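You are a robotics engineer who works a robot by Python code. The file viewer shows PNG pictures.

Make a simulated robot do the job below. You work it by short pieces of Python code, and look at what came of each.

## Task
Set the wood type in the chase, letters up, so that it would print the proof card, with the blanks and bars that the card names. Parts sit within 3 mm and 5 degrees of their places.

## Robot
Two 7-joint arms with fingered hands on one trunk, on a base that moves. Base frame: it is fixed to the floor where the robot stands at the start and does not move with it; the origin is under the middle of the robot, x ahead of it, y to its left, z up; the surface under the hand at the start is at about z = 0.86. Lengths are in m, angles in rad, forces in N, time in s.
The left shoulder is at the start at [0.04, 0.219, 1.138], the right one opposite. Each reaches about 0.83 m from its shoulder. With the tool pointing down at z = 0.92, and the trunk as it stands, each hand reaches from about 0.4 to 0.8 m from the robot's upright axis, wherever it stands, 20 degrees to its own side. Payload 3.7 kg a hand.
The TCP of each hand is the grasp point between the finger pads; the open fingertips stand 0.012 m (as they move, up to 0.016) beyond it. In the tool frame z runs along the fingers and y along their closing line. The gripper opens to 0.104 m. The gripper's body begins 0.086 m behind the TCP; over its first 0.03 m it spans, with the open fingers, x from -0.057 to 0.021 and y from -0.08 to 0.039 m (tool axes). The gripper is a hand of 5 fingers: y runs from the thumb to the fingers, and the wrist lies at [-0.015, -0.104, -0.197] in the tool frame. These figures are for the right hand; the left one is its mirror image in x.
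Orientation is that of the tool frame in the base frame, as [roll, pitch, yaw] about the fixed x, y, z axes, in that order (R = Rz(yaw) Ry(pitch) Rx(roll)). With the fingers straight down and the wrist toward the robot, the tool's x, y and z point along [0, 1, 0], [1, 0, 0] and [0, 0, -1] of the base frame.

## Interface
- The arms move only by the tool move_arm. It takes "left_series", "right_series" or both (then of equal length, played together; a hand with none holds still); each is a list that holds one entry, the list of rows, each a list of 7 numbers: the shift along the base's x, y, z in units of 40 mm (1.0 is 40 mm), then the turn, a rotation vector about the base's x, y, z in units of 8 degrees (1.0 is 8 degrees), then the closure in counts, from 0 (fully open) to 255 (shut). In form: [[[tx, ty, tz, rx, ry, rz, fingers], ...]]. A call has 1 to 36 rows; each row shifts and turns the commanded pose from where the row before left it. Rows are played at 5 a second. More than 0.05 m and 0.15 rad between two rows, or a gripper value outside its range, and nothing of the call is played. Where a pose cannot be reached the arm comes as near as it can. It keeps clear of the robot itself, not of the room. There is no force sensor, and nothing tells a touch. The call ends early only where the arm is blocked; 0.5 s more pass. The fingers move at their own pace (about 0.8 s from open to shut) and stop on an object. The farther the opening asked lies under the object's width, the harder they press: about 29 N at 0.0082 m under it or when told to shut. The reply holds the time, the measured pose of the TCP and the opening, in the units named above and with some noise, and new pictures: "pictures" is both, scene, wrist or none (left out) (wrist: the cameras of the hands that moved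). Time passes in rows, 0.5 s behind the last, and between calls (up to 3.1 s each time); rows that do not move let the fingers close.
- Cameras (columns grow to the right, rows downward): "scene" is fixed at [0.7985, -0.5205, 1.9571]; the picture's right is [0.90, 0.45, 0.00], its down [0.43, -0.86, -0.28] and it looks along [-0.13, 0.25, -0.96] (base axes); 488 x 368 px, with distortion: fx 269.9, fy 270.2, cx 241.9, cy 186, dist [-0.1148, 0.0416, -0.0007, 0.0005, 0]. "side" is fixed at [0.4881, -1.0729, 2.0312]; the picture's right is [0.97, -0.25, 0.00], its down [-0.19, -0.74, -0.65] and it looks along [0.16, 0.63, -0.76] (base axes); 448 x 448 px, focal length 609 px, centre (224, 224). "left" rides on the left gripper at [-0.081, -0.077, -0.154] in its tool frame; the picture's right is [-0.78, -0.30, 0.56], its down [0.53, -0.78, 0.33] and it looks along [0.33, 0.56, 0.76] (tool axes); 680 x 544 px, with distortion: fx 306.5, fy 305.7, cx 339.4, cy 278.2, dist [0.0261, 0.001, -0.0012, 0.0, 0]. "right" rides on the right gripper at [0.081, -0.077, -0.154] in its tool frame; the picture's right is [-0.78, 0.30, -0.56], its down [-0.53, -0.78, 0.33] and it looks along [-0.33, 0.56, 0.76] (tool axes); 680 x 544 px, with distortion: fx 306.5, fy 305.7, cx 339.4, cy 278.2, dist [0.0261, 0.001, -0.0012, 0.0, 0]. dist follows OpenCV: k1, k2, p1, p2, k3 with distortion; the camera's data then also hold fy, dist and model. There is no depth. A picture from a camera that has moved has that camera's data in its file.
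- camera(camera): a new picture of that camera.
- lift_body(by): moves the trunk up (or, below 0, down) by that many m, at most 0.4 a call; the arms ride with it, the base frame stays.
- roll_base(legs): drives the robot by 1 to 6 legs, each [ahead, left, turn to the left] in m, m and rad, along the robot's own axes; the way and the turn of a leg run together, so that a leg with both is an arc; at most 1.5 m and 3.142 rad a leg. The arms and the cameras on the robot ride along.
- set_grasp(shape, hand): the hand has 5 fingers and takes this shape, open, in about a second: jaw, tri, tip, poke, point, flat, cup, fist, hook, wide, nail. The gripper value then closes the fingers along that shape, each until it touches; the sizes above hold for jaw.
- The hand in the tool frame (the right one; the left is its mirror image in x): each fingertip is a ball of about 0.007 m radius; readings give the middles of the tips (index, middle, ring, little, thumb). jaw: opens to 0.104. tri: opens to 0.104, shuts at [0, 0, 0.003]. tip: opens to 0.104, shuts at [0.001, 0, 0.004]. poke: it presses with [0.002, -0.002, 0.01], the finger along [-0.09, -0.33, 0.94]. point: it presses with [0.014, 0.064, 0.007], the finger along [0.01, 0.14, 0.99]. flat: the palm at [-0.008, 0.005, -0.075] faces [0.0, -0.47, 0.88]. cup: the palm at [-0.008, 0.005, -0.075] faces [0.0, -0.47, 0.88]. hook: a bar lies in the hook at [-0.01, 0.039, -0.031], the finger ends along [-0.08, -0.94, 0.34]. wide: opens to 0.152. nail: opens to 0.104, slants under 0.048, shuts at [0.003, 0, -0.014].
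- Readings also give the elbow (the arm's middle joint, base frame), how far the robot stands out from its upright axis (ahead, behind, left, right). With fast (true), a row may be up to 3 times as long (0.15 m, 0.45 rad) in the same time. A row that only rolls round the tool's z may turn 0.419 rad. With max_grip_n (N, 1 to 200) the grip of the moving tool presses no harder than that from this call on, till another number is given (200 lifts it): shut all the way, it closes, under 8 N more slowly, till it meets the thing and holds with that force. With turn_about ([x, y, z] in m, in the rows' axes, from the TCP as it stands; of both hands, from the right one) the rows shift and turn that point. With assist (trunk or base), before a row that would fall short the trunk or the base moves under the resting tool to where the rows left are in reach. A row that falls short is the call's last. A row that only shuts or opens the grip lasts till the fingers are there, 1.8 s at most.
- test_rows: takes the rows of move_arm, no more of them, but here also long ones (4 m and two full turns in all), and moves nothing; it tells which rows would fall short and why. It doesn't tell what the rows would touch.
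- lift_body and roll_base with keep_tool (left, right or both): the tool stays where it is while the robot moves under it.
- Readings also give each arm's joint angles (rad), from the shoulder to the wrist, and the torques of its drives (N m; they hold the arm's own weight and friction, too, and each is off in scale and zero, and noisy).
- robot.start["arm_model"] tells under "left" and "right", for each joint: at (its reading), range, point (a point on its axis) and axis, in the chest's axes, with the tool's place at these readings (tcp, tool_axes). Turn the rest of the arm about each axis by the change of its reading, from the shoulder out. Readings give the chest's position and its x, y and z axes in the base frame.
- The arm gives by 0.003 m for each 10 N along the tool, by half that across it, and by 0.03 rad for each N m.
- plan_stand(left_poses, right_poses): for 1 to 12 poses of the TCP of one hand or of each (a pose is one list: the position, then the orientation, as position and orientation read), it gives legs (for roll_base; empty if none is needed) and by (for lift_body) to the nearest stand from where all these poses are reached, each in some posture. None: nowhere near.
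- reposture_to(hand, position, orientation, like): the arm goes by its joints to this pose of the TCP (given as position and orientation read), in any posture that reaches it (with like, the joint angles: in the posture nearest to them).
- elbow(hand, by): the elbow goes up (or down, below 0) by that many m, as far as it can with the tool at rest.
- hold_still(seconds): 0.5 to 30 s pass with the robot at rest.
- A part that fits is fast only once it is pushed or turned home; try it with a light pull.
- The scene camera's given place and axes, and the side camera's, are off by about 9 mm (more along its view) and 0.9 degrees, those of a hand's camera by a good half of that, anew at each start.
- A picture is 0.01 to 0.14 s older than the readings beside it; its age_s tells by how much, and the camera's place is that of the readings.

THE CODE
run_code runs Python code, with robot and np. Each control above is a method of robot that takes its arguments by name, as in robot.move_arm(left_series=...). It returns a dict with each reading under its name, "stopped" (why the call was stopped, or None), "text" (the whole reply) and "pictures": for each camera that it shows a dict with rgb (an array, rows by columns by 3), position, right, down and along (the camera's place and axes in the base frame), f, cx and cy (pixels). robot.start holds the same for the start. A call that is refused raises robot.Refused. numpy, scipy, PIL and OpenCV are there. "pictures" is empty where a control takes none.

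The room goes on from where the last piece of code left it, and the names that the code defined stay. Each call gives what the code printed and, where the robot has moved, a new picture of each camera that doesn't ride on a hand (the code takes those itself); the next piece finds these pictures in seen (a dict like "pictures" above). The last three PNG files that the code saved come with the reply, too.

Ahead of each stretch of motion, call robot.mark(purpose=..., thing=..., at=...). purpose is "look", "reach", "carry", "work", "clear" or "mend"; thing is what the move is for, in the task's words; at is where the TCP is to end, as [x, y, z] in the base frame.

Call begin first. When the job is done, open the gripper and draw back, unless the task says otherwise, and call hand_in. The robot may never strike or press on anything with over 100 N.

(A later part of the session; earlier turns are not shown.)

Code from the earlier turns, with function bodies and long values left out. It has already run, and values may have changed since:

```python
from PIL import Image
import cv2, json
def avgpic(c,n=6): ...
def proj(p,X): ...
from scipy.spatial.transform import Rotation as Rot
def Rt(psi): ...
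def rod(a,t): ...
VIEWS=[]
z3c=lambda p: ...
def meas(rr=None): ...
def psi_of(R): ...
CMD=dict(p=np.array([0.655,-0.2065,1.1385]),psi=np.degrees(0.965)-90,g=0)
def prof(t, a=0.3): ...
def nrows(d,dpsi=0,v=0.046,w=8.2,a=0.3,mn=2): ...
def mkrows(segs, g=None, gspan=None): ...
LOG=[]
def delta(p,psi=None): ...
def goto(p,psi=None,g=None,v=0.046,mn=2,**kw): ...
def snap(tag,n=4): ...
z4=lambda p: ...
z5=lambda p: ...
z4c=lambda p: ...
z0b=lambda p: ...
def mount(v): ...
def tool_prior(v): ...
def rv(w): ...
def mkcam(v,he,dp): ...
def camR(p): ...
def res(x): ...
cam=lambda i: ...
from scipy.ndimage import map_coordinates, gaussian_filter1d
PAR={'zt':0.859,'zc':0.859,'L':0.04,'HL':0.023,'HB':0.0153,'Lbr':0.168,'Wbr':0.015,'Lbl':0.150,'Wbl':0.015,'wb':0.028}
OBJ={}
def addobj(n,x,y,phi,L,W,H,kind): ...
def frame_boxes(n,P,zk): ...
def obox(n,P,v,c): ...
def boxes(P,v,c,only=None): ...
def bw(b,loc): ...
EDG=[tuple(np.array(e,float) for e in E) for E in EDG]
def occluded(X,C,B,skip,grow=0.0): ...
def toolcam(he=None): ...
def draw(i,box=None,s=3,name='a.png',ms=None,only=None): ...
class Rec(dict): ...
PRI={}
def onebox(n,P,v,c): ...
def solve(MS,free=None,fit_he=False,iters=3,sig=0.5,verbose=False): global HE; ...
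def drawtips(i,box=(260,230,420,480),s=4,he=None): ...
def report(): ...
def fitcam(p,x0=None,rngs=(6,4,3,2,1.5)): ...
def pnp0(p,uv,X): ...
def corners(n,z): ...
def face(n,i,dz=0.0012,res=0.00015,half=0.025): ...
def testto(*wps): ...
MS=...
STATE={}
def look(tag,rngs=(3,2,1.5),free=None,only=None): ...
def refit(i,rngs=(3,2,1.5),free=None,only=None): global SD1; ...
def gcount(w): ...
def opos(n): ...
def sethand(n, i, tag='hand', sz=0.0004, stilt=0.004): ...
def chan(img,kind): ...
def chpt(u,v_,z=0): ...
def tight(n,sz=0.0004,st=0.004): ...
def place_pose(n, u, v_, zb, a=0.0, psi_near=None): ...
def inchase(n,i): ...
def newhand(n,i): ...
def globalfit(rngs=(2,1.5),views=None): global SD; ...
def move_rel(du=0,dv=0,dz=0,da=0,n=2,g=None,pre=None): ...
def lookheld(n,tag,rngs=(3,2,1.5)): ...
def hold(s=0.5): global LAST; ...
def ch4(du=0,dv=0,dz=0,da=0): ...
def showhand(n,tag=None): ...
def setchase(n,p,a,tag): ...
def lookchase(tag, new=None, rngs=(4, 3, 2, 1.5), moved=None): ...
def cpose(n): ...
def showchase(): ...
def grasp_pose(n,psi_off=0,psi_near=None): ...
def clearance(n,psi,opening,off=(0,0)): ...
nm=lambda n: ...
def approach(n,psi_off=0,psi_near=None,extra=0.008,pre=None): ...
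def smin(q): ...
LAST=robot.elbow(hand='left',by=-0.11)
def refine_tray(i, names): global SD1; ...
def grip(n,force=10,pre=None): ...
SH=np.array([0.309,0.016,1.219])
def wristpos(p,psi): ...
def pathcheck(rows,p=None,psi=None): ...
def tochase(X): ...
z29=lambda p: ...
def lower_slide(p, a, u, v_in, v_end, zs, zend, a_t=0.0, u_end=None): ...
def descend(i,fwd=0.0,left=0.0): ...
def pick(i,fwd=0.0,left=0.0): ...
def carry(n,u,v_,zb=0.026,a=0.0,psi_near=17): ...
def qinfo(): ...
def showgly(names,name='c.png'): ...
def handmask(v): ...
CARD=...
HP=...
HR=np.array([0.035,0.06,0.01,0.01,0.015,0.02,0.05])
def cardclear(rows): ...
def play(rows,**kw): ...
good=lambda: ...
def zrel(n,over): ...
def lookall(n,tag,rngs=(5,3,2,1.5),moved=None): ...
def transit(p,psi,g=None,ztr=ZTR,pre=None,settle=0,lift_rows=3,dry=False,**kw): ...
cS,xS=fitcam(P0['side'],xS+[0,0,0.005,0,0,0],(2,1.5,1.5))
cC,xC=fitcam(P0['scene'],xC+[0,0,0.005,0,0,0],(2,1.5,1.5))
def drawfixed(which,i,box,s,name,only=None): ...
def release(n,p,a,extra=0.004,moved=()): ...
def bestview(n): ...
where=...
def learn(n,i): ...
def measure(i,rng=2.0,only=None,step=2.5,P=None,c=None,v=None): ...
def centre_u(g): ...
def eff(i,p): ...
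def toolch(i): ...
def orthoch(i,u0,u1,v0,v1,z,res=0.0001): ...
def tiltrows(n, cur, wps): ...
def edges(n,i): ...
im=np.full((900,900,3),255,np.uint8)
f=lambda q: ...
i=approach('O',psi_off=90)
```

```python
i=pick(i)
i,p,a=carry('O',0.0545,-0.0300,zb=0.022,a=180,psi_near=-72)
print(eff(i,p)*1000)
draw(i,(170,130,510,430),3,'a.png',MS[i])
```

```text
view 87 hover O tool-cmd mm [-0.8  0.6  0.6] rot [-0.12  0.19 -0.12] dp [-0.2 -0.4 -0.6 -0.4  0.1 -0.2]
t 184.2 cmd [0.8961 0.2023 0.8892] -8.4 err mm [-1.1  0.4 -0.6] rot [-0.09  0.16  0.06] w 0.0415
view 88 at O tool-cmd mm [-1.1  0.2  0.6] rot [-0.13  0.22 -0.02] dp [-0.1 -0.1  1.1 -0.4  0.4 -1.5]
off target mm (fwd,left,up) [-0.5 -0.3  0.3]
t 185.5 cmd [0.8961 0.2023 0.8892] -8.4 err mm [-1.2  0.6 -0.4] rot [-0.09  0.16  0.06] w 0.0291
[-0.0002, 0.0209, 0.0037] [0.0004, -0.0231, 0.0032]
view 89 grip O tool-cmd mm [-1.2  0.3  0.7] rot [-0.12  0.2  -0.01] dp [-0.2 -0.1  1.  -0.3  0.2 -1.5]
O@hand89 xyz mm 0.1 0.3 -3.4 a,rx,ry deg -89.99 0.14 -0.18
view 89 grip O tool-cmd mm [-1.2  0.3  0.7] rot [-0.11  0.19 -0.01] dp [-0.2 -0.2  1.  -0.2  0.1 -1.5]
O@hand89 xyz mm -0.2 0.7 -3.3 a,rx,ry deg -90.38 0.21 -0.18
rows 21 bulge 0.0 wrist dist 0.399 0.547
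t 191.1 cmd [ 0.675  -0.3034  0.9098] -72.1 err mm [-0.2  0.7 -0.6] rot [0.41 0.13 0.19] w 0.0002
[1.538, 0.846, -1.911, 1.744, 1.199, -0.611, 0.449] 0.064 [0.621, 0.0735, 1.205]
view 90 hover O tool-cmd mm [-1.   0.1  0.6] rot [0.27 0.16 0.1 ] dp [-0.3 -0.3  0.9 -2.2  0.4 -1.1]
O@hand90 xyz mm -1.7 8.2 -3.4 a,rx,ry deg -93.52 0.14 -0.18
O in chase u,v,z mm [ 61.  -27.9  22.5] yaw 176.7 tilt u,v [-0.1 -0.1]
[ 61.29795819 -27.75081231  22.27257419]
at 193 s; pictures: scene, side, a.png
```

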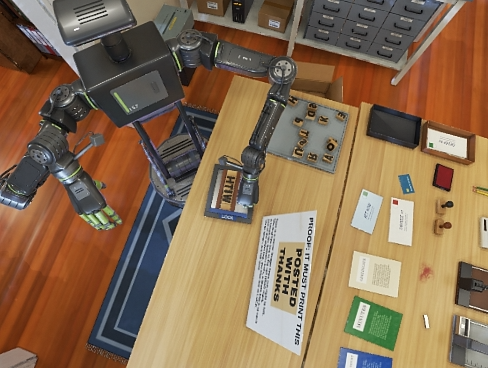

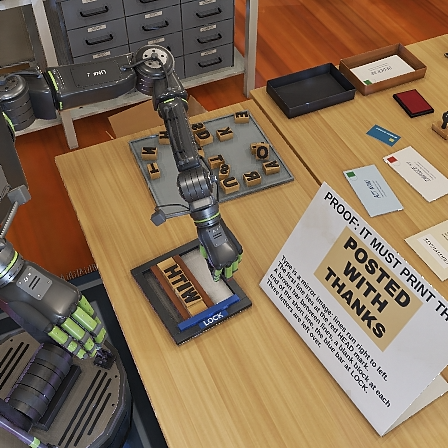

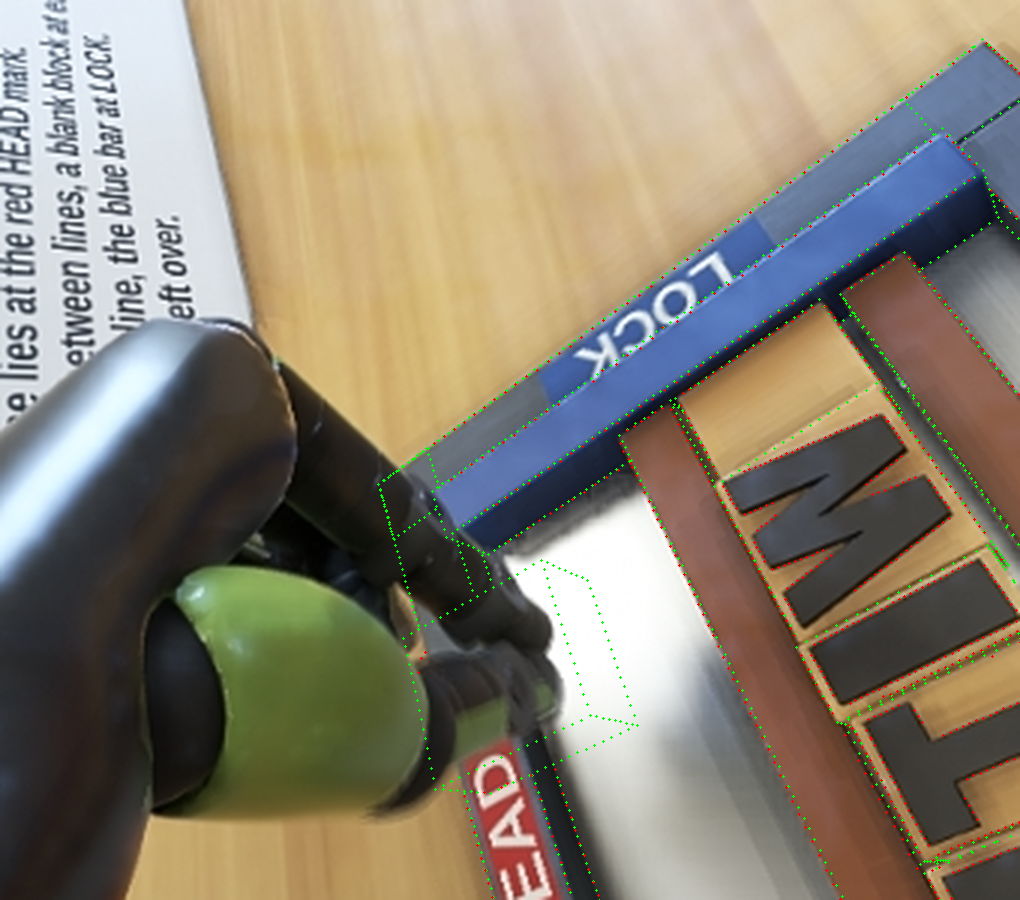

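```python
VIEWS[90]['bad']=True
ps=avgpic('side',8); Image.fromarray(ps['rgb']).crop((200,100,300,200)).resize((1000,1000),Image.LANCZOS).save('a.png')
pc=avgpic('scene',8); Image.fromarray(pc['rgb']).crop((285,100,355,170)).resize((980,980),Image.LANCZOS).save('b.png')
draw(89,(230,200,450,420),4,'c.png',MS[89])
print(LOG[-1][3]['text'])
```

```text
t: 191.1
left_position: [0.6748, -0.3027, 0.9092]
left_orientation: [-3.134, 0.0, 0.315]
left_gripper_width: 0.0002
left_shape: tip
left_fingertips: [[-0.0026, 0.0033, 0.0039], [0.0094, -0.0033, -0.0579], [0.0257, -0.0049, -0.0651], [0.0366, -0.0061, -0.0707], [0.0016, -0.0054, 0.0033]]
left_joint angles: [1.538, 0.846, -1.911, 1.744, 1.199, -0.611, 0.449]
left_joint torques: [9.77, 0.66, 5.17, 0.14, -0.33, 0.51, -0.08]
left_elbow: [0.621, 0.0735, 1.205]
right_position: [0.3801, -0.5554, 1.2264]
right_orientation: [-3.139, 0.0, 0.965]
right_gripper_width: 0.1037
right_shape: jaw
right_fingertips: [[0.0057, 0.0587, 0.0033], [-0.011, 0.0588, 0.0041], [-0.0288, 0.0588, 0.0008], [-0.0434, 0.0566, -0.0188], [0.0005, -0.0597, 0.0024]]
right_joint angles: [1.587, 0.85, -0.819, 2.094, -1.815, 1.974, -2.101]
right_joint torques: [12.73, -0.32, 5.15, -1.46, -0.59, -0.47, -0.02]
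right_elbow: [0.1107, -0.6572, 1.2415]
left joints allow a turn about the tool's z of: [0.0, -2.967]
trunk travel left (down, up): [-0.458, 0.013]
robot x, y, heading: [0.153, -0.1389, -0.606]
stands out: [0.579, 0.299, 0.518, 0.524]
chest position: [0.1539, -0.1437, 1.2267]
chest axes: [[0.8221, -0.5694, -0.0026], [0.5694, 0.8221, 0.0], [0.0021, -0.0015, 1.0]]
at 201 s; pictures: a.png, b.png, c.png
```

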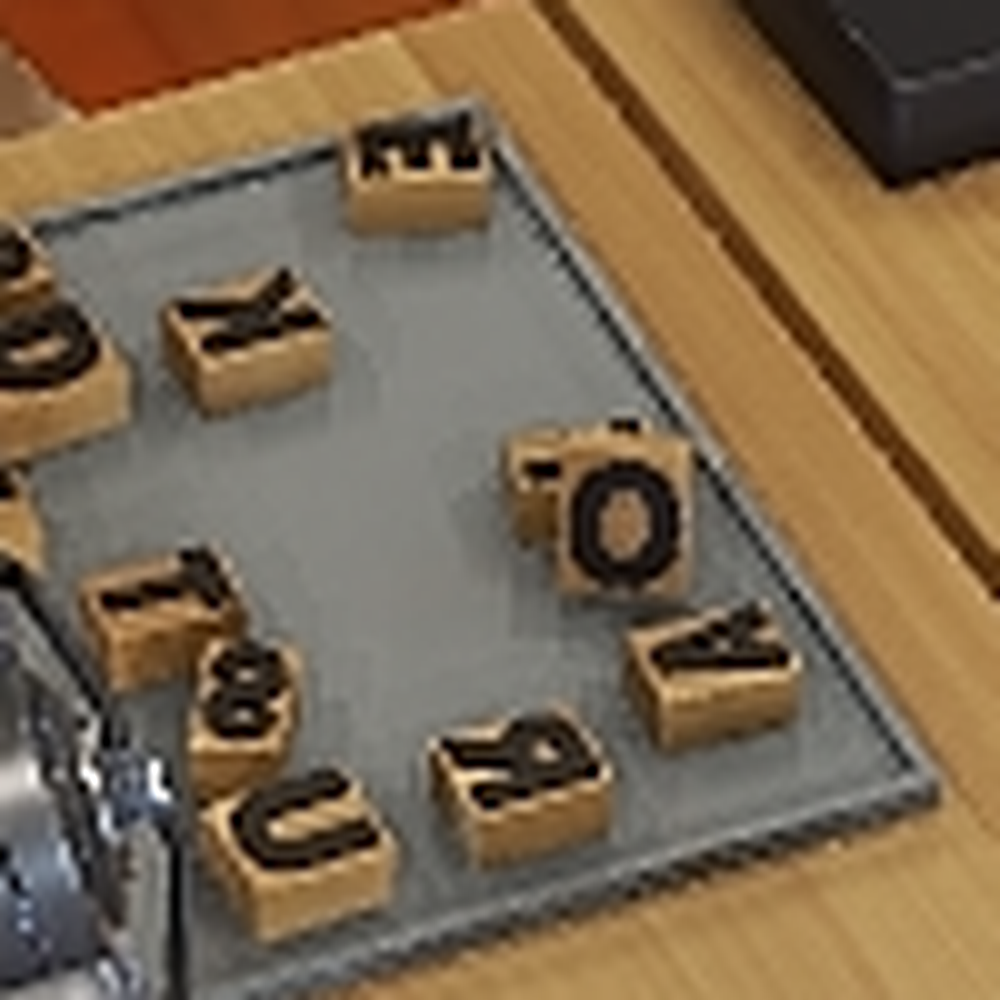

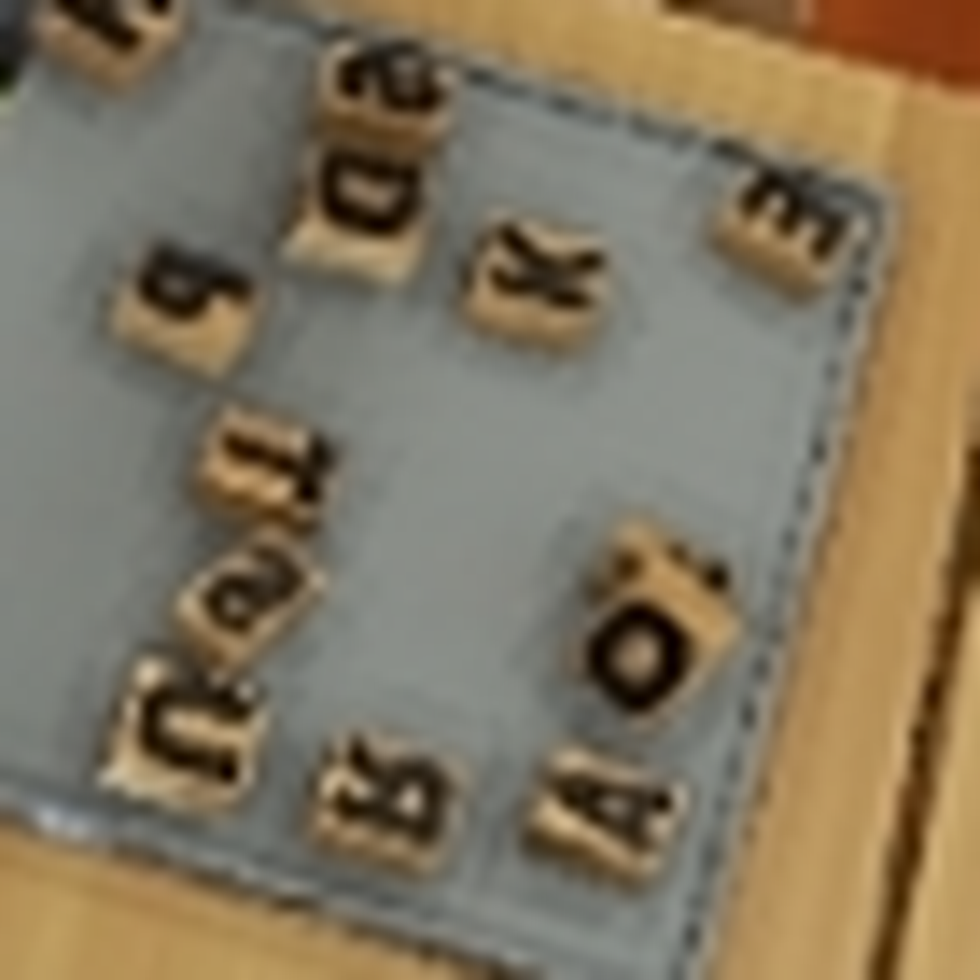

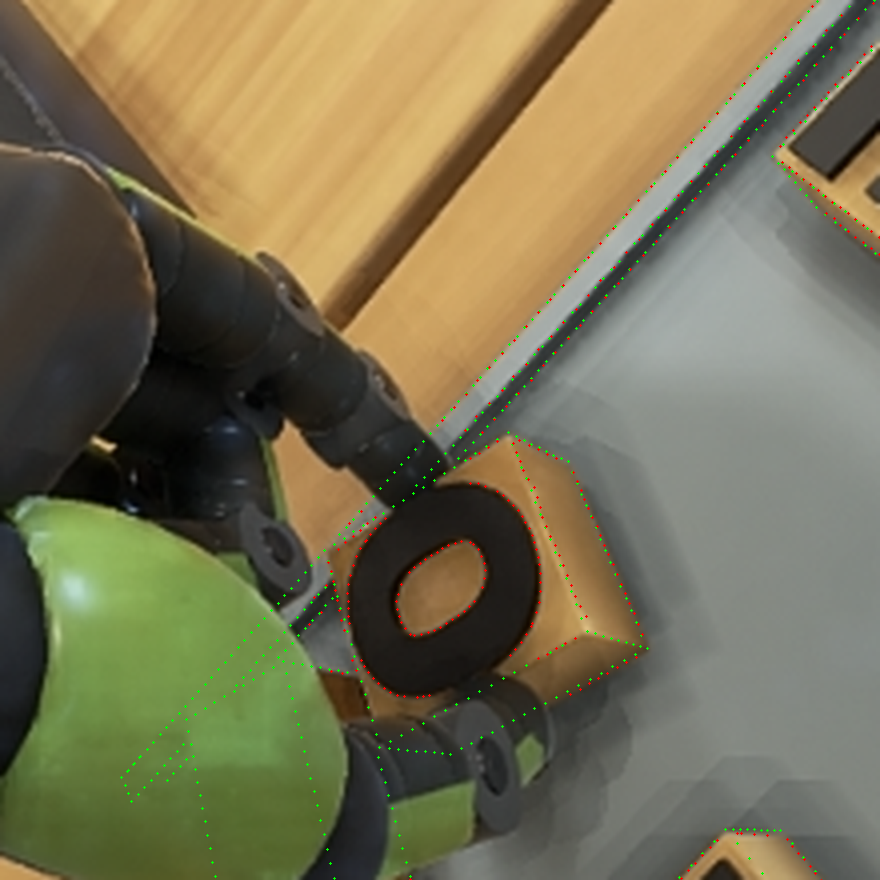

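```python
_obox=obox
def obox(n,P,v,c):
    w=where(n,v)
    if w and w.startswith('free'):
        o=OBJ[n]; d=np.array([P[o['L']],P[o['W']],P[o['H']]]); k=n+'@'+w
        R=rod(np.array([0,0,1.]),P[k+'.a'])@rod(np.array([0,1.,0]),P[k+'.ry'])@rod(np.array([1.,0,0]),P[k+'.rx'])
        return (np.array([P[k+'.x'],P[k+'.y'],P[k+'.z']])-R@[0,0,d[2]/2],R,d)
    return _obox(n,P,v,c)
ps=avgpic('side',16); pc=avgpic('scene',16)
def ovl(c,img,box,s,B,name=None):
    im=Image.fromarray(img).crop(box); im=np.array(im.resize((im.width*s,im.height*s),Image.LANCZOS))
    for n,b in B.items():
        for A,Bb,n1,n2 in EDG:
            X=bw(b,A+np.outer(np.linspace(0,1,12),Bb-A)); w=c['position']-X[6]
            if max(w@(b[1]@n1),w@(b[1]@n2))<0: continue
            X=X[~occluded(X+[0,0,0.0003],c['position'],B,n)]
            for u in (proj(c,X)+0.5-box[:2])*s-0.5: cv2.circle(im,(int(round(u[0])),int(round(u[1]))),1,(0,255,0),-1)
    if name: Image.fromarray(im).save(name)
    return im
# first guess by triangulating the middle of the O's face
def ray(c,uv):
    from scipy.optimize import least_squares
    R=camR(c); r=least_squares(lambda q:proj(c,c['position']+R.T@[q[0],q[1],1])-uv,[0,0]); d=R.T@[*r.x,1]; return d/np.linalg.norm(d)
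d1=ray(cS,np.array([200+62.4-0.5,100+52.7-0.5])); d2=ray(cC,np.array([285+636/14-0.5,100+657/14-0.5]))
t=np.linalg.lstsq(np.c_[d1,-d2],cC['position']-cS['position'],rcond=None)[0]; print(cS['position']+t[0]*d1,cC['position']+t[1]*d2)
print(opos('F'),opos('A'))
B={n:obox(n,PAR,{},None) for n in('F','A','R','E','K','T1','U','S2')}
ovl(cS,ps['rgb'],(215,105,295,195),12,B,'a.png'); ovl(cC,pc['rgb'],(295,110,355,170),16,B,'b.png');
```

```text
[0.89713578 0.07795524 0.89279065] [0.8967128  0.07819334 0.89288437]
(array([0.89720176, 0.10811043]), np.float64(7.3296779222600055)) (array([0.90458512, 0.03374155]), np.float64(184.08748918197293))
at 210 s; pictures: a.png, b.png
```

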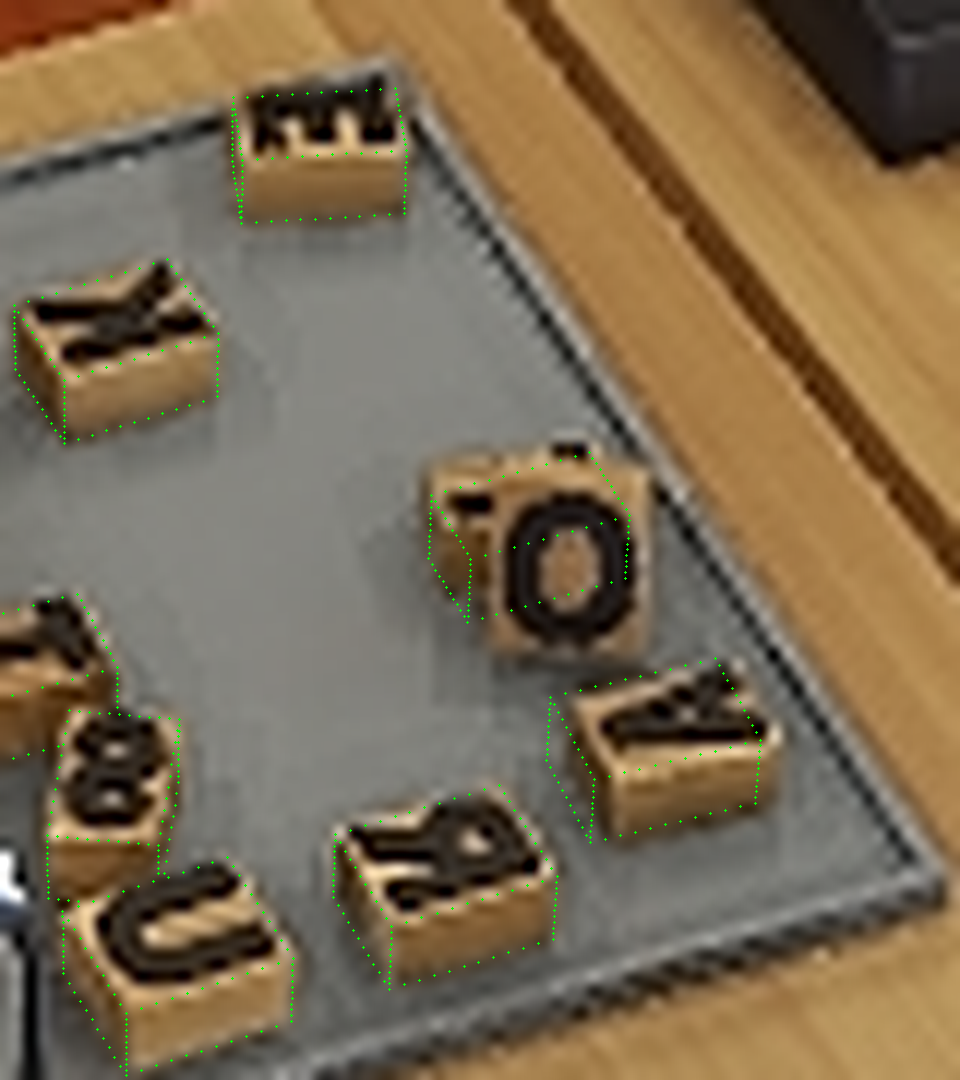

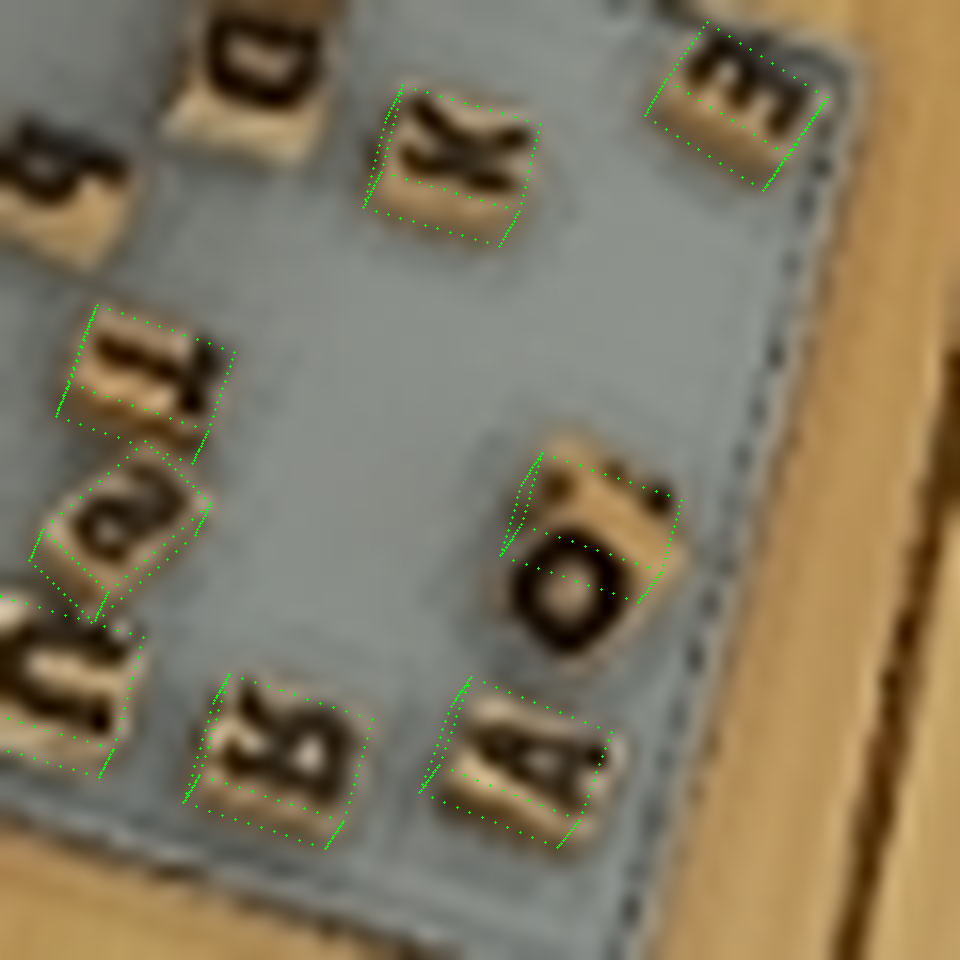

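```python
from scipy.optimize import least_squares
from scipy.ndimage import gaussian_filter
def gmask(n,i,res=0.0002):
    v=VIEWS[i]; c=cam(i); b=obox(n,PAR,v,c); L,W,H=b[2]
    U,V_=np.meshgrid(np.arange(-L/2,L/2,res),np.arange(-W/2,W/2,res),indexing='ij')
    uv=proj(c,b[0]+np.stack([U,V_,np.full_like(U,H+0.0012)],-1)@b[1].T).astype(np.float32)
    f=v['rgb'].astype(np.float32); ch=cv2.remap(f[...,0]-0.5*f[...,2],uv[...,0],uv[...,1],cv2.INTER_CUBIC)
    thr,_=cv2.threshold(np.clip(ch,0,255).astype(np.uint8),0,255,cv2.THRESH_OTSU); m=(ch<thr).astype(np.float32); m[:5]=m[-5:]=0; m[:,:5]=m[:,-5:]=0
    return cv2.GaussianBlur(m,(0,0),1.5)
bestA=max((j for j in MS if 'A' in MS[j] and not VIEWS[j].get('bad')),key=lambda j:len(MS[j]['A'][0])); print(bestA)
GM={'O':gmask('O',87),'F':gmask('F',87),'A':gmask('A',bestA)}
Image.fromarray((np.hstack([GM[n] for n in GM])*255).astype(np.uint8)).save('c.png')
def rays(c,box,ss):
    xs=box[0]+(np.arange((box[2]-box[0])*ss)+0.5)/ss-0.5; ys=box[1]+(np.arange((box[3]-box[1])*ss)+0.5)/ss-0.5
    X,Y=np.meshgrid(xs,ys); K=np.array([[c['f'],0,c['cx']],[0,c.get('fy',c['f']),c['cy']],[0,0,1]])
    q=cv2.undistortPoints(np.stack([X,Y],-1).reshape(-1,1,2).astype(np.float64),K,np.array(c.get('dist',np.zeros(5)),float)).reshape(*X.shape,2)
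    return np.concatenate([q,np.ones_like(q[...,:1])],-1)@camR(c)
def layers(c,D,B,ss,blur):
    T=np.full(D.shape[:2],9.); ID=np.zeros(D.shape[:2],int); G=np.zeros(D.shape[:2])
    for j,(n,b) in enumerate(B.items()):
        o=b[1].T@(c['position']-b[0])-[0,0,b[2][2]/2]; d=D@b[1]; h=b[2]/2
        t0=(-np.sign(d)*h-o)/d; t1=(np.sign(d)*h-o)/d; tn=t0.max(-1); hit=(tn<t1.min(-1))&(tn<T); ax=t0.argmax(-1)
        tt=(h[2]+0.0012-o[2])/d[...,2]; q=o[:2]+tt[...,None]*d[...,:2]
        g=map_coordinates(GM[n],[(q[...,0]+h[0])/0.0002,(q[...,1]+h[1])/0.0002],order=1)
        T[hit]=tn[hit]; ID[hit]=1+3*j+ax[hit]; G[hit]=np.where(ax[hit]==2,g[hit],0)
    Ls=[(ID==k)*(1-G) for k in range(1+3*len(B))]+[G]
    Hh,Ww=D.shape[0]//ss,D.shape[1]//ss
    return np.stack([cv2.resize(cv2.GaussianBlur(l.astype(np.float32),(0,0),blur*ss),(Ww,Hh),interpolation=cv2.INTER_AREA) for l in Ls],-1)
SS=10; CAMS=[(cS,ps['rgb'],(247,138,284,178),0.35),(cC,pc['rgb'],(322,134,341,166),0.6)]; RD=[rays(c,box,SS) for c,_,box,_ in CAMS]
def Bx(x):
    P=dict(PAR); P.update({'O@free.x':x[0]/1000,'O@free.y':x[1]/1000,'O@free.z':x[2]/1000,'O@free.a':np.radians(x[3]),'O@free.ry':np.radians(x[4]),'O@free.rx':np.radians(x[5]),
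       'F.x':x[6]/1000,'F.y':x[7]/1000,'F.a':np.radians(x[8]),'A.x':x[9]/1000,'A.y':x[10]/1000,'A.a':np.radians(x[11])})
    return {n:obox(n,P,{'state':{'O':'free'}},None) for n in('O','F','A')},P
def res_(x,show=False):
    B,_=Bx(x); out=[]; ims=[]
    for (c,img,box,bl),D in zip(CAMS,RD):
        L=layers(c,D,B,SS,bl); A_=L.reshape(-1,L.shape[-1]); f=img[box[1]:box[3],box[0]:box[2]].astype(float); Y=np.stack([f[...,0]-f[...,2],0.5*f[...,0]],-1).reshape(-1,2)
        co=np.linalg.solve(A_.T@A_+0.05*np.eye(A_.shape[1]),A_.T@Y+0.05*np.array([90,80])); out.append((A_@co-Y).ravel())
        if show:
            cc=np.linalg.solve(A_.T@A_+0.01*np.eye(A_.shape[1]),A_.T@f.reshape(-1,3)); ims.append(np.array(Image.fromarray(np.hstack([f,np.clip(A_@cc,0,255).reshape(f.shape)]).astype(np.uint8)).resize((1000,int(500*f.shape[0]/f.shape[1])),Image.LANCZOS)))
    if show: Image.fromarray(np.vstack(ims)).save('a.png')
    return np.concatenate(out)
def fitx(x0):
    x=np.array(x0,float); st=np.array([.3,.3,.3,1,1,1,.3,.3,1,.3,.3,1])
    for it in range(14):
        r=res_(x); J=np.stack([(res_(x+st*e)-res_(x-st*e))/2 for e in np.eye(12)],1); w=1/(1+(r/15)**2)
        x-=st*np.clip(np.linalg.solve(J.T@(J*w[:,None])+np.eye(12)*20,J.T@(w*r)),-6,6)
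    return x,np.log1p((res_(x)/15)**2).sum()
for th in(45,65):
    x,cst=fitx([898,86,887,-100,th,0,898,114,-3,908,31,184]); print(x.round(1),cst)
res_(x,True); B,_=Bx(x)
print((np.array([bw(B['O'],np.array([sx,sy,sz])) for sx in(.5,-.5) for sy in(.5,-.5) for sz in(0,1)])*1000-[0,0,PAR['zt']*1000]).round(1))
Image.fromarray(np.hstack([ovl(cS,ps['rgb'],(240,132,290,182),14,B),ovl(cC,pc['rgb'],(315,132,350,167),20,B)])).save('b.png')
```

```text
88
[ 8.993e+02  8.510e+01  8.857e+02 -1.056e+02  4.450e+01  7.000e-01
  8.970e+02  1.118e+02 -1.400e+01  9.084e+02  3.140e+01  1.845e+02] 2721.475663446425
[ 9.002e+02  8.780e+01  8.880e+02 -1.073e+02  6.570e+01  5.000e-01
  8.966e+02  1.139e+02 -5.100e+00  9.084e+02  3.140e+01  1.844e+02] 2585.7570349231682
[[ 9.171e+02  8.330e+01 -8.000e-01]
 [ 9.115e+02  6.610e+01  7.300e+00]
 [ 8.840e+02  9.390e+01 -9.000e-01]
 [ 8.785e+02  7.670e+01  7.200e+00]
 [ 9.219e+02  9.900e+01  3.550e+01]
 [ 9.164e+02  8.180e+01  4.360e+01]
 [ 8.889e+02  1.096e+02  3.540e+01]
 [ 8.834e+02  9.240e+01  4.350e+01]]
at 210 s; pictures: c.png, a.png, b.png
```

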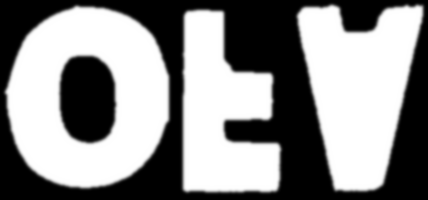

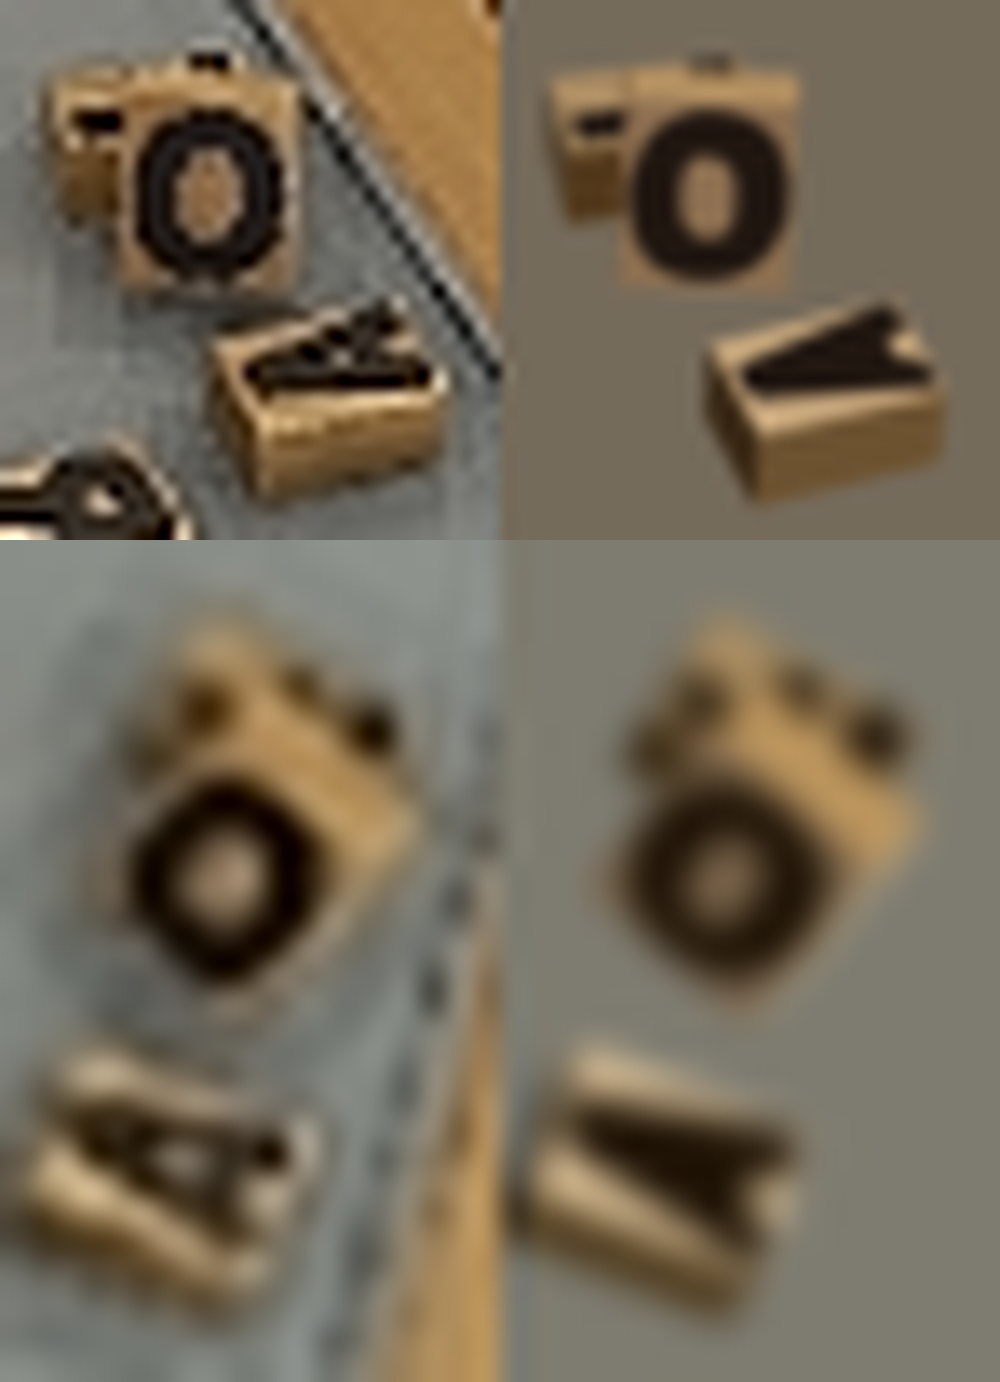

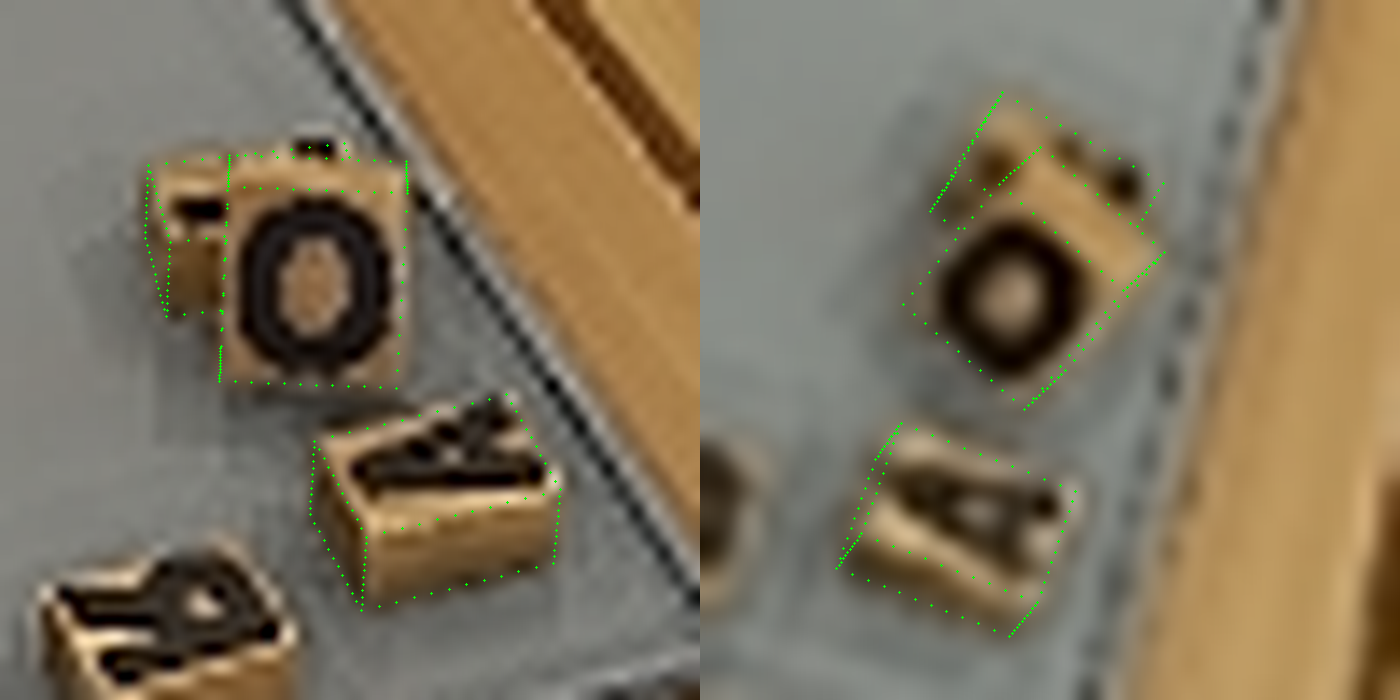

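```python
_,P_=Bx(x)
for k in P_:
    if k.startswith(('O@free','F.','A.')): PAR[k]=P_[k]
# older pictures show F and A where they no longer are
for j in list(MS):
    for n in('F','A'): MS[j].pop(n,None)
STATE['O']='free'; PAR['O@free.ry']=np.radians(63.5); PAR['O@free.z']=PAR['zt']+0.0222
CMD['tilt']=0.0
def R6(psi,t): return Rt(psi)@rod(np.array([0,1.,0]),np.radians(t))
def rows6(Q,G):
    # Q: rows of x,y,z,psi,tilt, starting with the present pose
    return [[*map(float,(b[:3]-a[:3])/0.04),*map(float,Rot.from_matrix(R6(*b[3:])@R6(*a[3:]).T).as_rotvec(degrees=True)/8),float(round(g,1))] for a,b,g in zip(Q[:-1],Q[1:],G)]
def q6(): return np.r_[CMD['p'],CMD['psi'],CMD['tilt']]
def check6(Q,rows):
    cc=[];low=[]
    for q in Q:
        X=q[:3]+HP@R6(*q[3:]).T; cc.append((np.linalg.norm(X[:,None]-CARD[None],axis=2).min(1)-HR).min()); far=np.linalg.norm(HP,axis=1)>0.04; low.append((X[far,2]-HR[far]).min()-PAR['zt'])
    A_=np.array(rows); print('card',np.min(cc).round(3),'body over tray',np.min(low).round(3),'step',(np.linalg.norm(A_[:,:3],axis=1).max()*0.04).round(3),(np.linalg.norm(A_[:,3:6],axis=1).max()*8).round(1))
    t=robot.test_rows(left_series=[rows])['text']; print(t[:500]); return np.min(cc)>0.02 and 'every row is in reach' in t
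def play6(Q,G,**kw):
    global LAST
    rows=rows6(Q,G); assert check6(Q,rows)
    rr=robot.move_arm(left_series=[rows],**kw); LAST=rr; CMD['p']=Q[-1][:3].copy(); CMD['psi'],CMD['tilt']=Q[-1][3:]; CMD['g']=rows[-1][6]
    p,R=meas(); e=Rot.from_matrix(R@R6(*Q[-1][3:]).T).as_rotvec(degrees=True); LOG.append((CMD['p'].copy(),CMD['psi'],CMD['g'],rr))
    print('t',rr['t'],'cmd',Q[-1].round(4),'err mm',((p-CMD['p'])*1000).round(1),'rot',e.round(2),'w',rr['left_gripper_width']); qinfo()
    if rr['stopped'] or np.linalg.norm(p-CMD['p'])>0.012: print(rr['text']); raise RuntimeError('stopped')
def ograsp(t=42):
    b=obox('O',PAR,{'state':{'O':STATE['O']}},None); ax=b[1][:,1]; psi=np.degrees(np.arctan2(ax[1],ax[0])); R=R6(psi,t)
    return np.r_[b[0]+b[1]@[0,0,b[2][2]-0.0075]-R@[0,-0.0006,0.0035],psi,t]
print(np.c_[HP,HR].round(3))
qg=ograsp(); qp=qg.copy(); qp[:3]-=R6(*qg[3:])@[0,0,0.030]; print(qg,qp)
N=20; k=np.arange(N+1); q0=q6(); d=qp-q0
Q=q0+np.outer(prof((k-1)/(N-1),0.3),d*[1,1,0,1,0]); Q[:,4]+=d[4]*prof((k-7)/(N-8),0.3); Q[:,2]+=0.035*prof(k/4)+(d[2]-0.035)*prof((k-(N-6))/6)
G=255+(gcount(0.0347+0.010)-255)*np.clip((k[1:]-3)/4,0,1)
print(Q.round(3)); check6(Q,rows6(Q,G))
```

```text
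[[-0.087 -0.076 -0.158  0.035]
 [ 0.015 -0.104 -0.197  0.06 ]
 [ 0.     0.06   0.     0.01 ]
 [ 0.    -0.06   0.     0.01 ]
 [ 0.     0.06  -0.07   0.015]
 [ 0.04   0.04  -0.08   0.02 ]
 [ 0.02  -0.03  -0.12   0.05 ]]
[  0.89940378   0.08337135   0.89248374 -17.72763219  42.        ] [  0.89329142   0.06425065   0.91477808 -17.72763219  42.        ]
[[ 6.7500e-01 -3.0300e-01  9.1000e-01 -7.2141e+01  0.0000e+00]
 [ 6.7500e-01 -3.0300e-01  9.1500e-01 -7.2141e+01  0.0000e+00]
 [ 6.7500e-01 -3.0300e-01  9.2700e-01 -7.2039e+01  0.0000e+00]
 [ 6.7800e-01 -2.9800e-01  9.4000e-01 -7.1361e+01  0.0000e+00]
 [ 6.8500e-01 -2.8700e-01  9.4500e-01 -6.9703e+01  0.0000e+00]
 [ 6.9600e-01 -2.6800e-01  9.4500e-01 -6.6949e+01  0.0000e+00]
 [ 7.1000e-01 -2.4400e-01  9.4500e-01 -6.3309e+01  0.0000e+00]
 [ 7.2700e-01 -2.1600e-01  9.4500e-01 -5.9253e+01  0.0000e+00]
 [ 7.4300e-01 -1.8900e-01  9.4500e-01 -5.5162e+01  3.0500e-01]
 [ 7.6000e-01 -1.6100e-01  9.4500e-01 -5.1071e+01  2.1790e+00]
 [ 7.7600e-01 -1.3300e-01  9.4500e-01 -4.6980e+01  6.0680e+00]
 [ 7.9200e-01 -1.0600e-01  9.4500e-01 -4.2889e+01  1.1000e+01]
 [ 8.0900e-01 -7.8000e-02  9.4500e-01 -3.8797e+01  1.6000e+01]
 [ 8.2500e-01 -5.0000e-02  9.4500e-01 -3.4706e+01  2.1000e+01]
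 [ 8.4200e-01 -2.3000e-02  9.4500e-01 -3.0615e+01  2.6000e+01]
 [ 8.5800e-01  5.0000e-03  9.4300e-01 -2.6559e+01  3.1000e+01]
 [ 8.7200e-01  2.9000e-02  9.3700e-01 -2.2919e+01  3.5932e+01]
 [ 8.8400e-01  4.8000e-02  9.3000e-01 -2.0166e+01  3.9821e+01]
 [ 8.9000e-01  5.9000e-02  9.2300e-01 -1.8507e+01  4.1695e+01]
 [ 8.9300e-01  6.4000e-02  9.1600e-01 -1.7830e+01  4.2000e+01]
 [ 8.9300e-01  6.4000e-02  9.1500e-01 -1.7728e+01  4.2000e+01]]
card 0.057 body over tray 0.033 step 0.032 6.5
every row is in reach
left fingertips at the last pose, as now bent (base frame): [[0.897, 0.064, 0.911], [0.881, 0.041, 0.957], [0.881, 0.049, 0.974], [0.881, 0.053, 0.985], [0.888, 0.07, 0.914]]
at 210 s; pictures: scene, side
```

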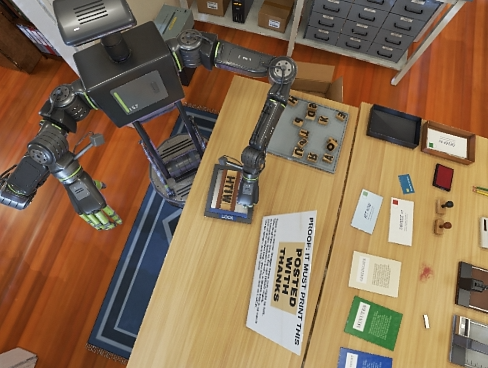

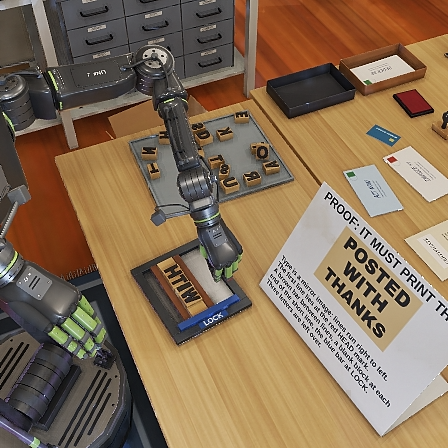

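```python
robot.mark(purpose='mend',thing='letter O',at=list(map(float,qg[:3])))
play6(Q,G)
i=look('pre O',rngs=(6,4,3,2,1.5),free=lambda k:k.startswith(('O@free','F.','A.')))
print({k:round(PAR[k]*(1000 if k[-1] in 'xyz' and k[-2]=='.' else 57.3),1) for k in PAR if k.startswith(('O@free','F.','A.'))})
draw(i,(200,150,540,450),3,'a.png',MS[i])
```

```text
card 0.057 body over tray 0.033 step 0.032 6.5
every row is in reach
left fingertips at the last pose, as now bent (base frame): [[0.897, 0.064, 0.911], [0.881, 0.041, 0.957], [0.881, 0.049, 0.974], [0.881, 0.053, 0.985], [0.888, 0.07, 0.914]]
t 215.0 cmd [  0.8933   0.0643   0.9148 -17.7276  42.    ] err mm [-0.4 -0.4  2. ] rot [0.19 0.23 0.12] w 0.0436
[1.504, 1.183, -2.002, 1.499, 0.52, -1.115, 0.883] 0.117 [0.5868, 0.1752, 1.2076]
view 91 pre O tool-cmd mm [-0.1 -0.7  1.9] rot [ 40.16 -12.44  -0.09] dp [ 0.5  0.1 -0.1  0.   0.8 -0. ]
{'F.x': np.float64(897.0), 'F.y': np.float64(114.1), 'F.a': np.float64(-4.0), 'A.x': np.float64(908.8), 'A.y': np.float64(31.0), 'A.a': np.float64(184.8), 'O@free.x': np.float64(902.2), 'O@free.y': np.float64(88.4), 'O@free.z': np.float64(888.0), 'O@free.a': np.float64(-107.6), 'O@free.ry': np.float64(64.5), 'O@free.rx': np.float64(2.2)}
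at 215 s; pictures: scene, side, a.png
```

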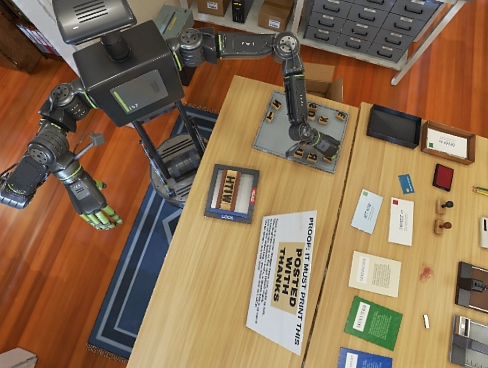

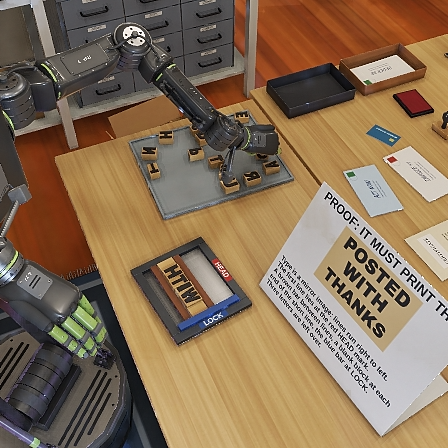

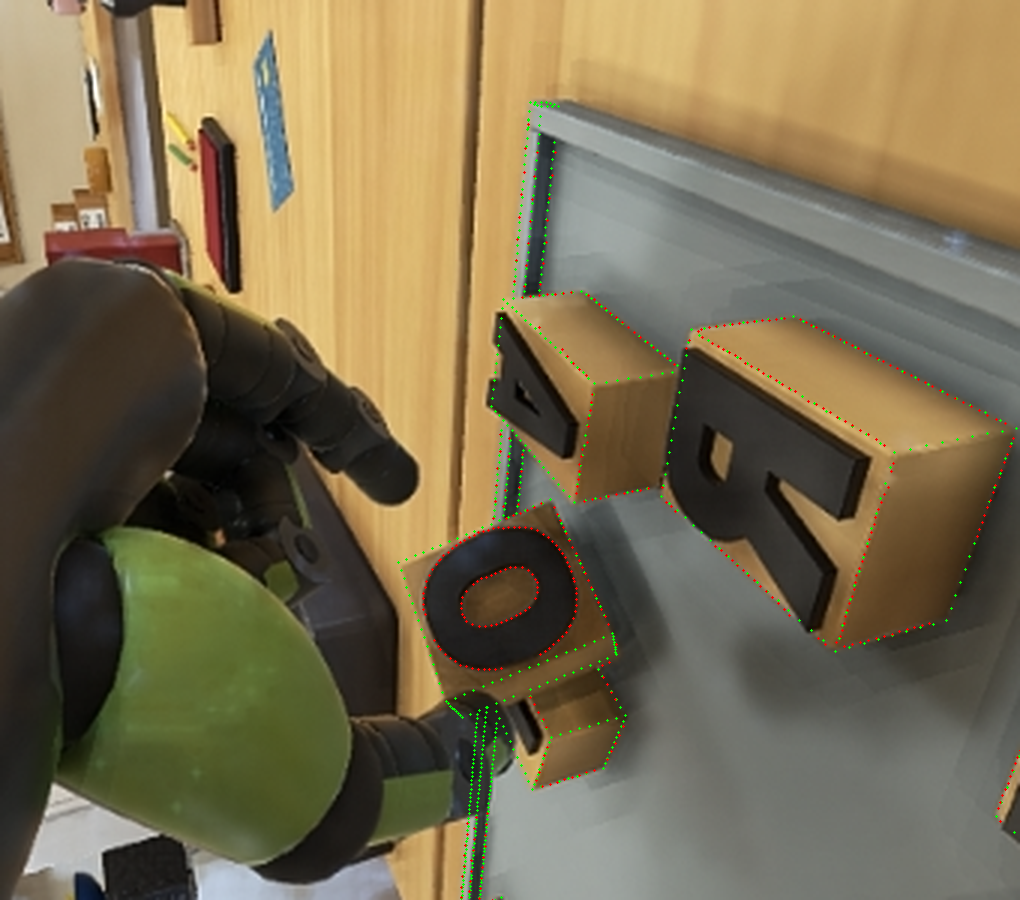

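```python
PRI['O@free.z']=(PAR['zt']+0.0222,0.0002); PRI['O@free.rx']=(0,0.003)
refit(91,(2,1.5,1.5),free=lambda k:k.startswith('O@free'))
sh=lambda: print({k:round(float(PAR[k]*(1000 if k[-2]=='.' and k[-1] in 'xyz' else 57.3)),1) for k in PAR if k.startswith('O@free')})
sh(); qg=ograsp(); print(qg)
qg2=qg.copy(); qg2[2]-=0.0008
q0=q6(); Q=q0+np.outer(prof(np.arange(6)/5),qg2-q0); play6(Q,[CMD['g']]*5)
i=look('at O',rngs=(3,2,1.5),free=lambda k:k.startswith('O@free')); sh()
c=cam(i); b=obox('O',PAR,VIEWS[i],c)
for j in(0,4): print('tip in the O frame',((b[1].T@(c['tp']+c['tR']@LAST['left_fingertips'][j]-b[0])-[0,0,b[2][2]])*1000).round(1))
draw(i,(230,200,450,420),4,'a.png',MS[i])
```

```text
view 91 pre O tool-cmd mm [-0.1 -0.7  1.9] rot [ 40.16 -12.44  -0.09] dp [ 0.5  0.1 -0.   0.   0.8 -0.1]
{'O@free.x': 900.8, 'O@free.y': 87.4, 'O@free.z': 888.8, 'O@free.a': -107.9, 'O@free.ry': 65.0, 'O@free.rx': 0.0}
[  0.90002703   0.08287202   0.89238767 -17.86101758  42.        ]
card 0.2 body over tray 0.015 step 0.009 0.0
every row is in reach
left fingertips at the last pose, as now bent (base frame): [[0.928, 0.077, 0.889], [0.888, 0.061, 0.933], [0.887, 0.067, 0.951], [0.888, 0.072, 0.962], [0.872, 0.095, 0.891]]
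t 216.3 cmd [  0.9      0.0829   0.8916 -17.861   42.    ] err mm [-1.3  0.3  1.1] rot [0.16 0.33 0.33] w 0.0436
[1.442, 1.176, -2.007, 1.424, 0.494, -1.033, 0.916] 0.111 [0.5837, 0.1711, 1.1979]
view 92 at O tool-cmd mm [-0.1 -0.9  0.5] rot [ 40.2  -12.45   0.19] dp [ 0.6 -0.1 -0.   0.3 -0.  -0.2]
{'O@free.x': 900.9, 'O@free.y': 87.4, 'O@free.z': 888.7, 'O@free.a': -108.2, 'O@free.ry': 64.5, 'O@free.rx': 0.0}
tip in the O frame [ 1.  29.6 -8.2]
tip in the O frame [ -0.6 -29.   -6.3]
at 216 s; pictures: scene, side, a.png
```

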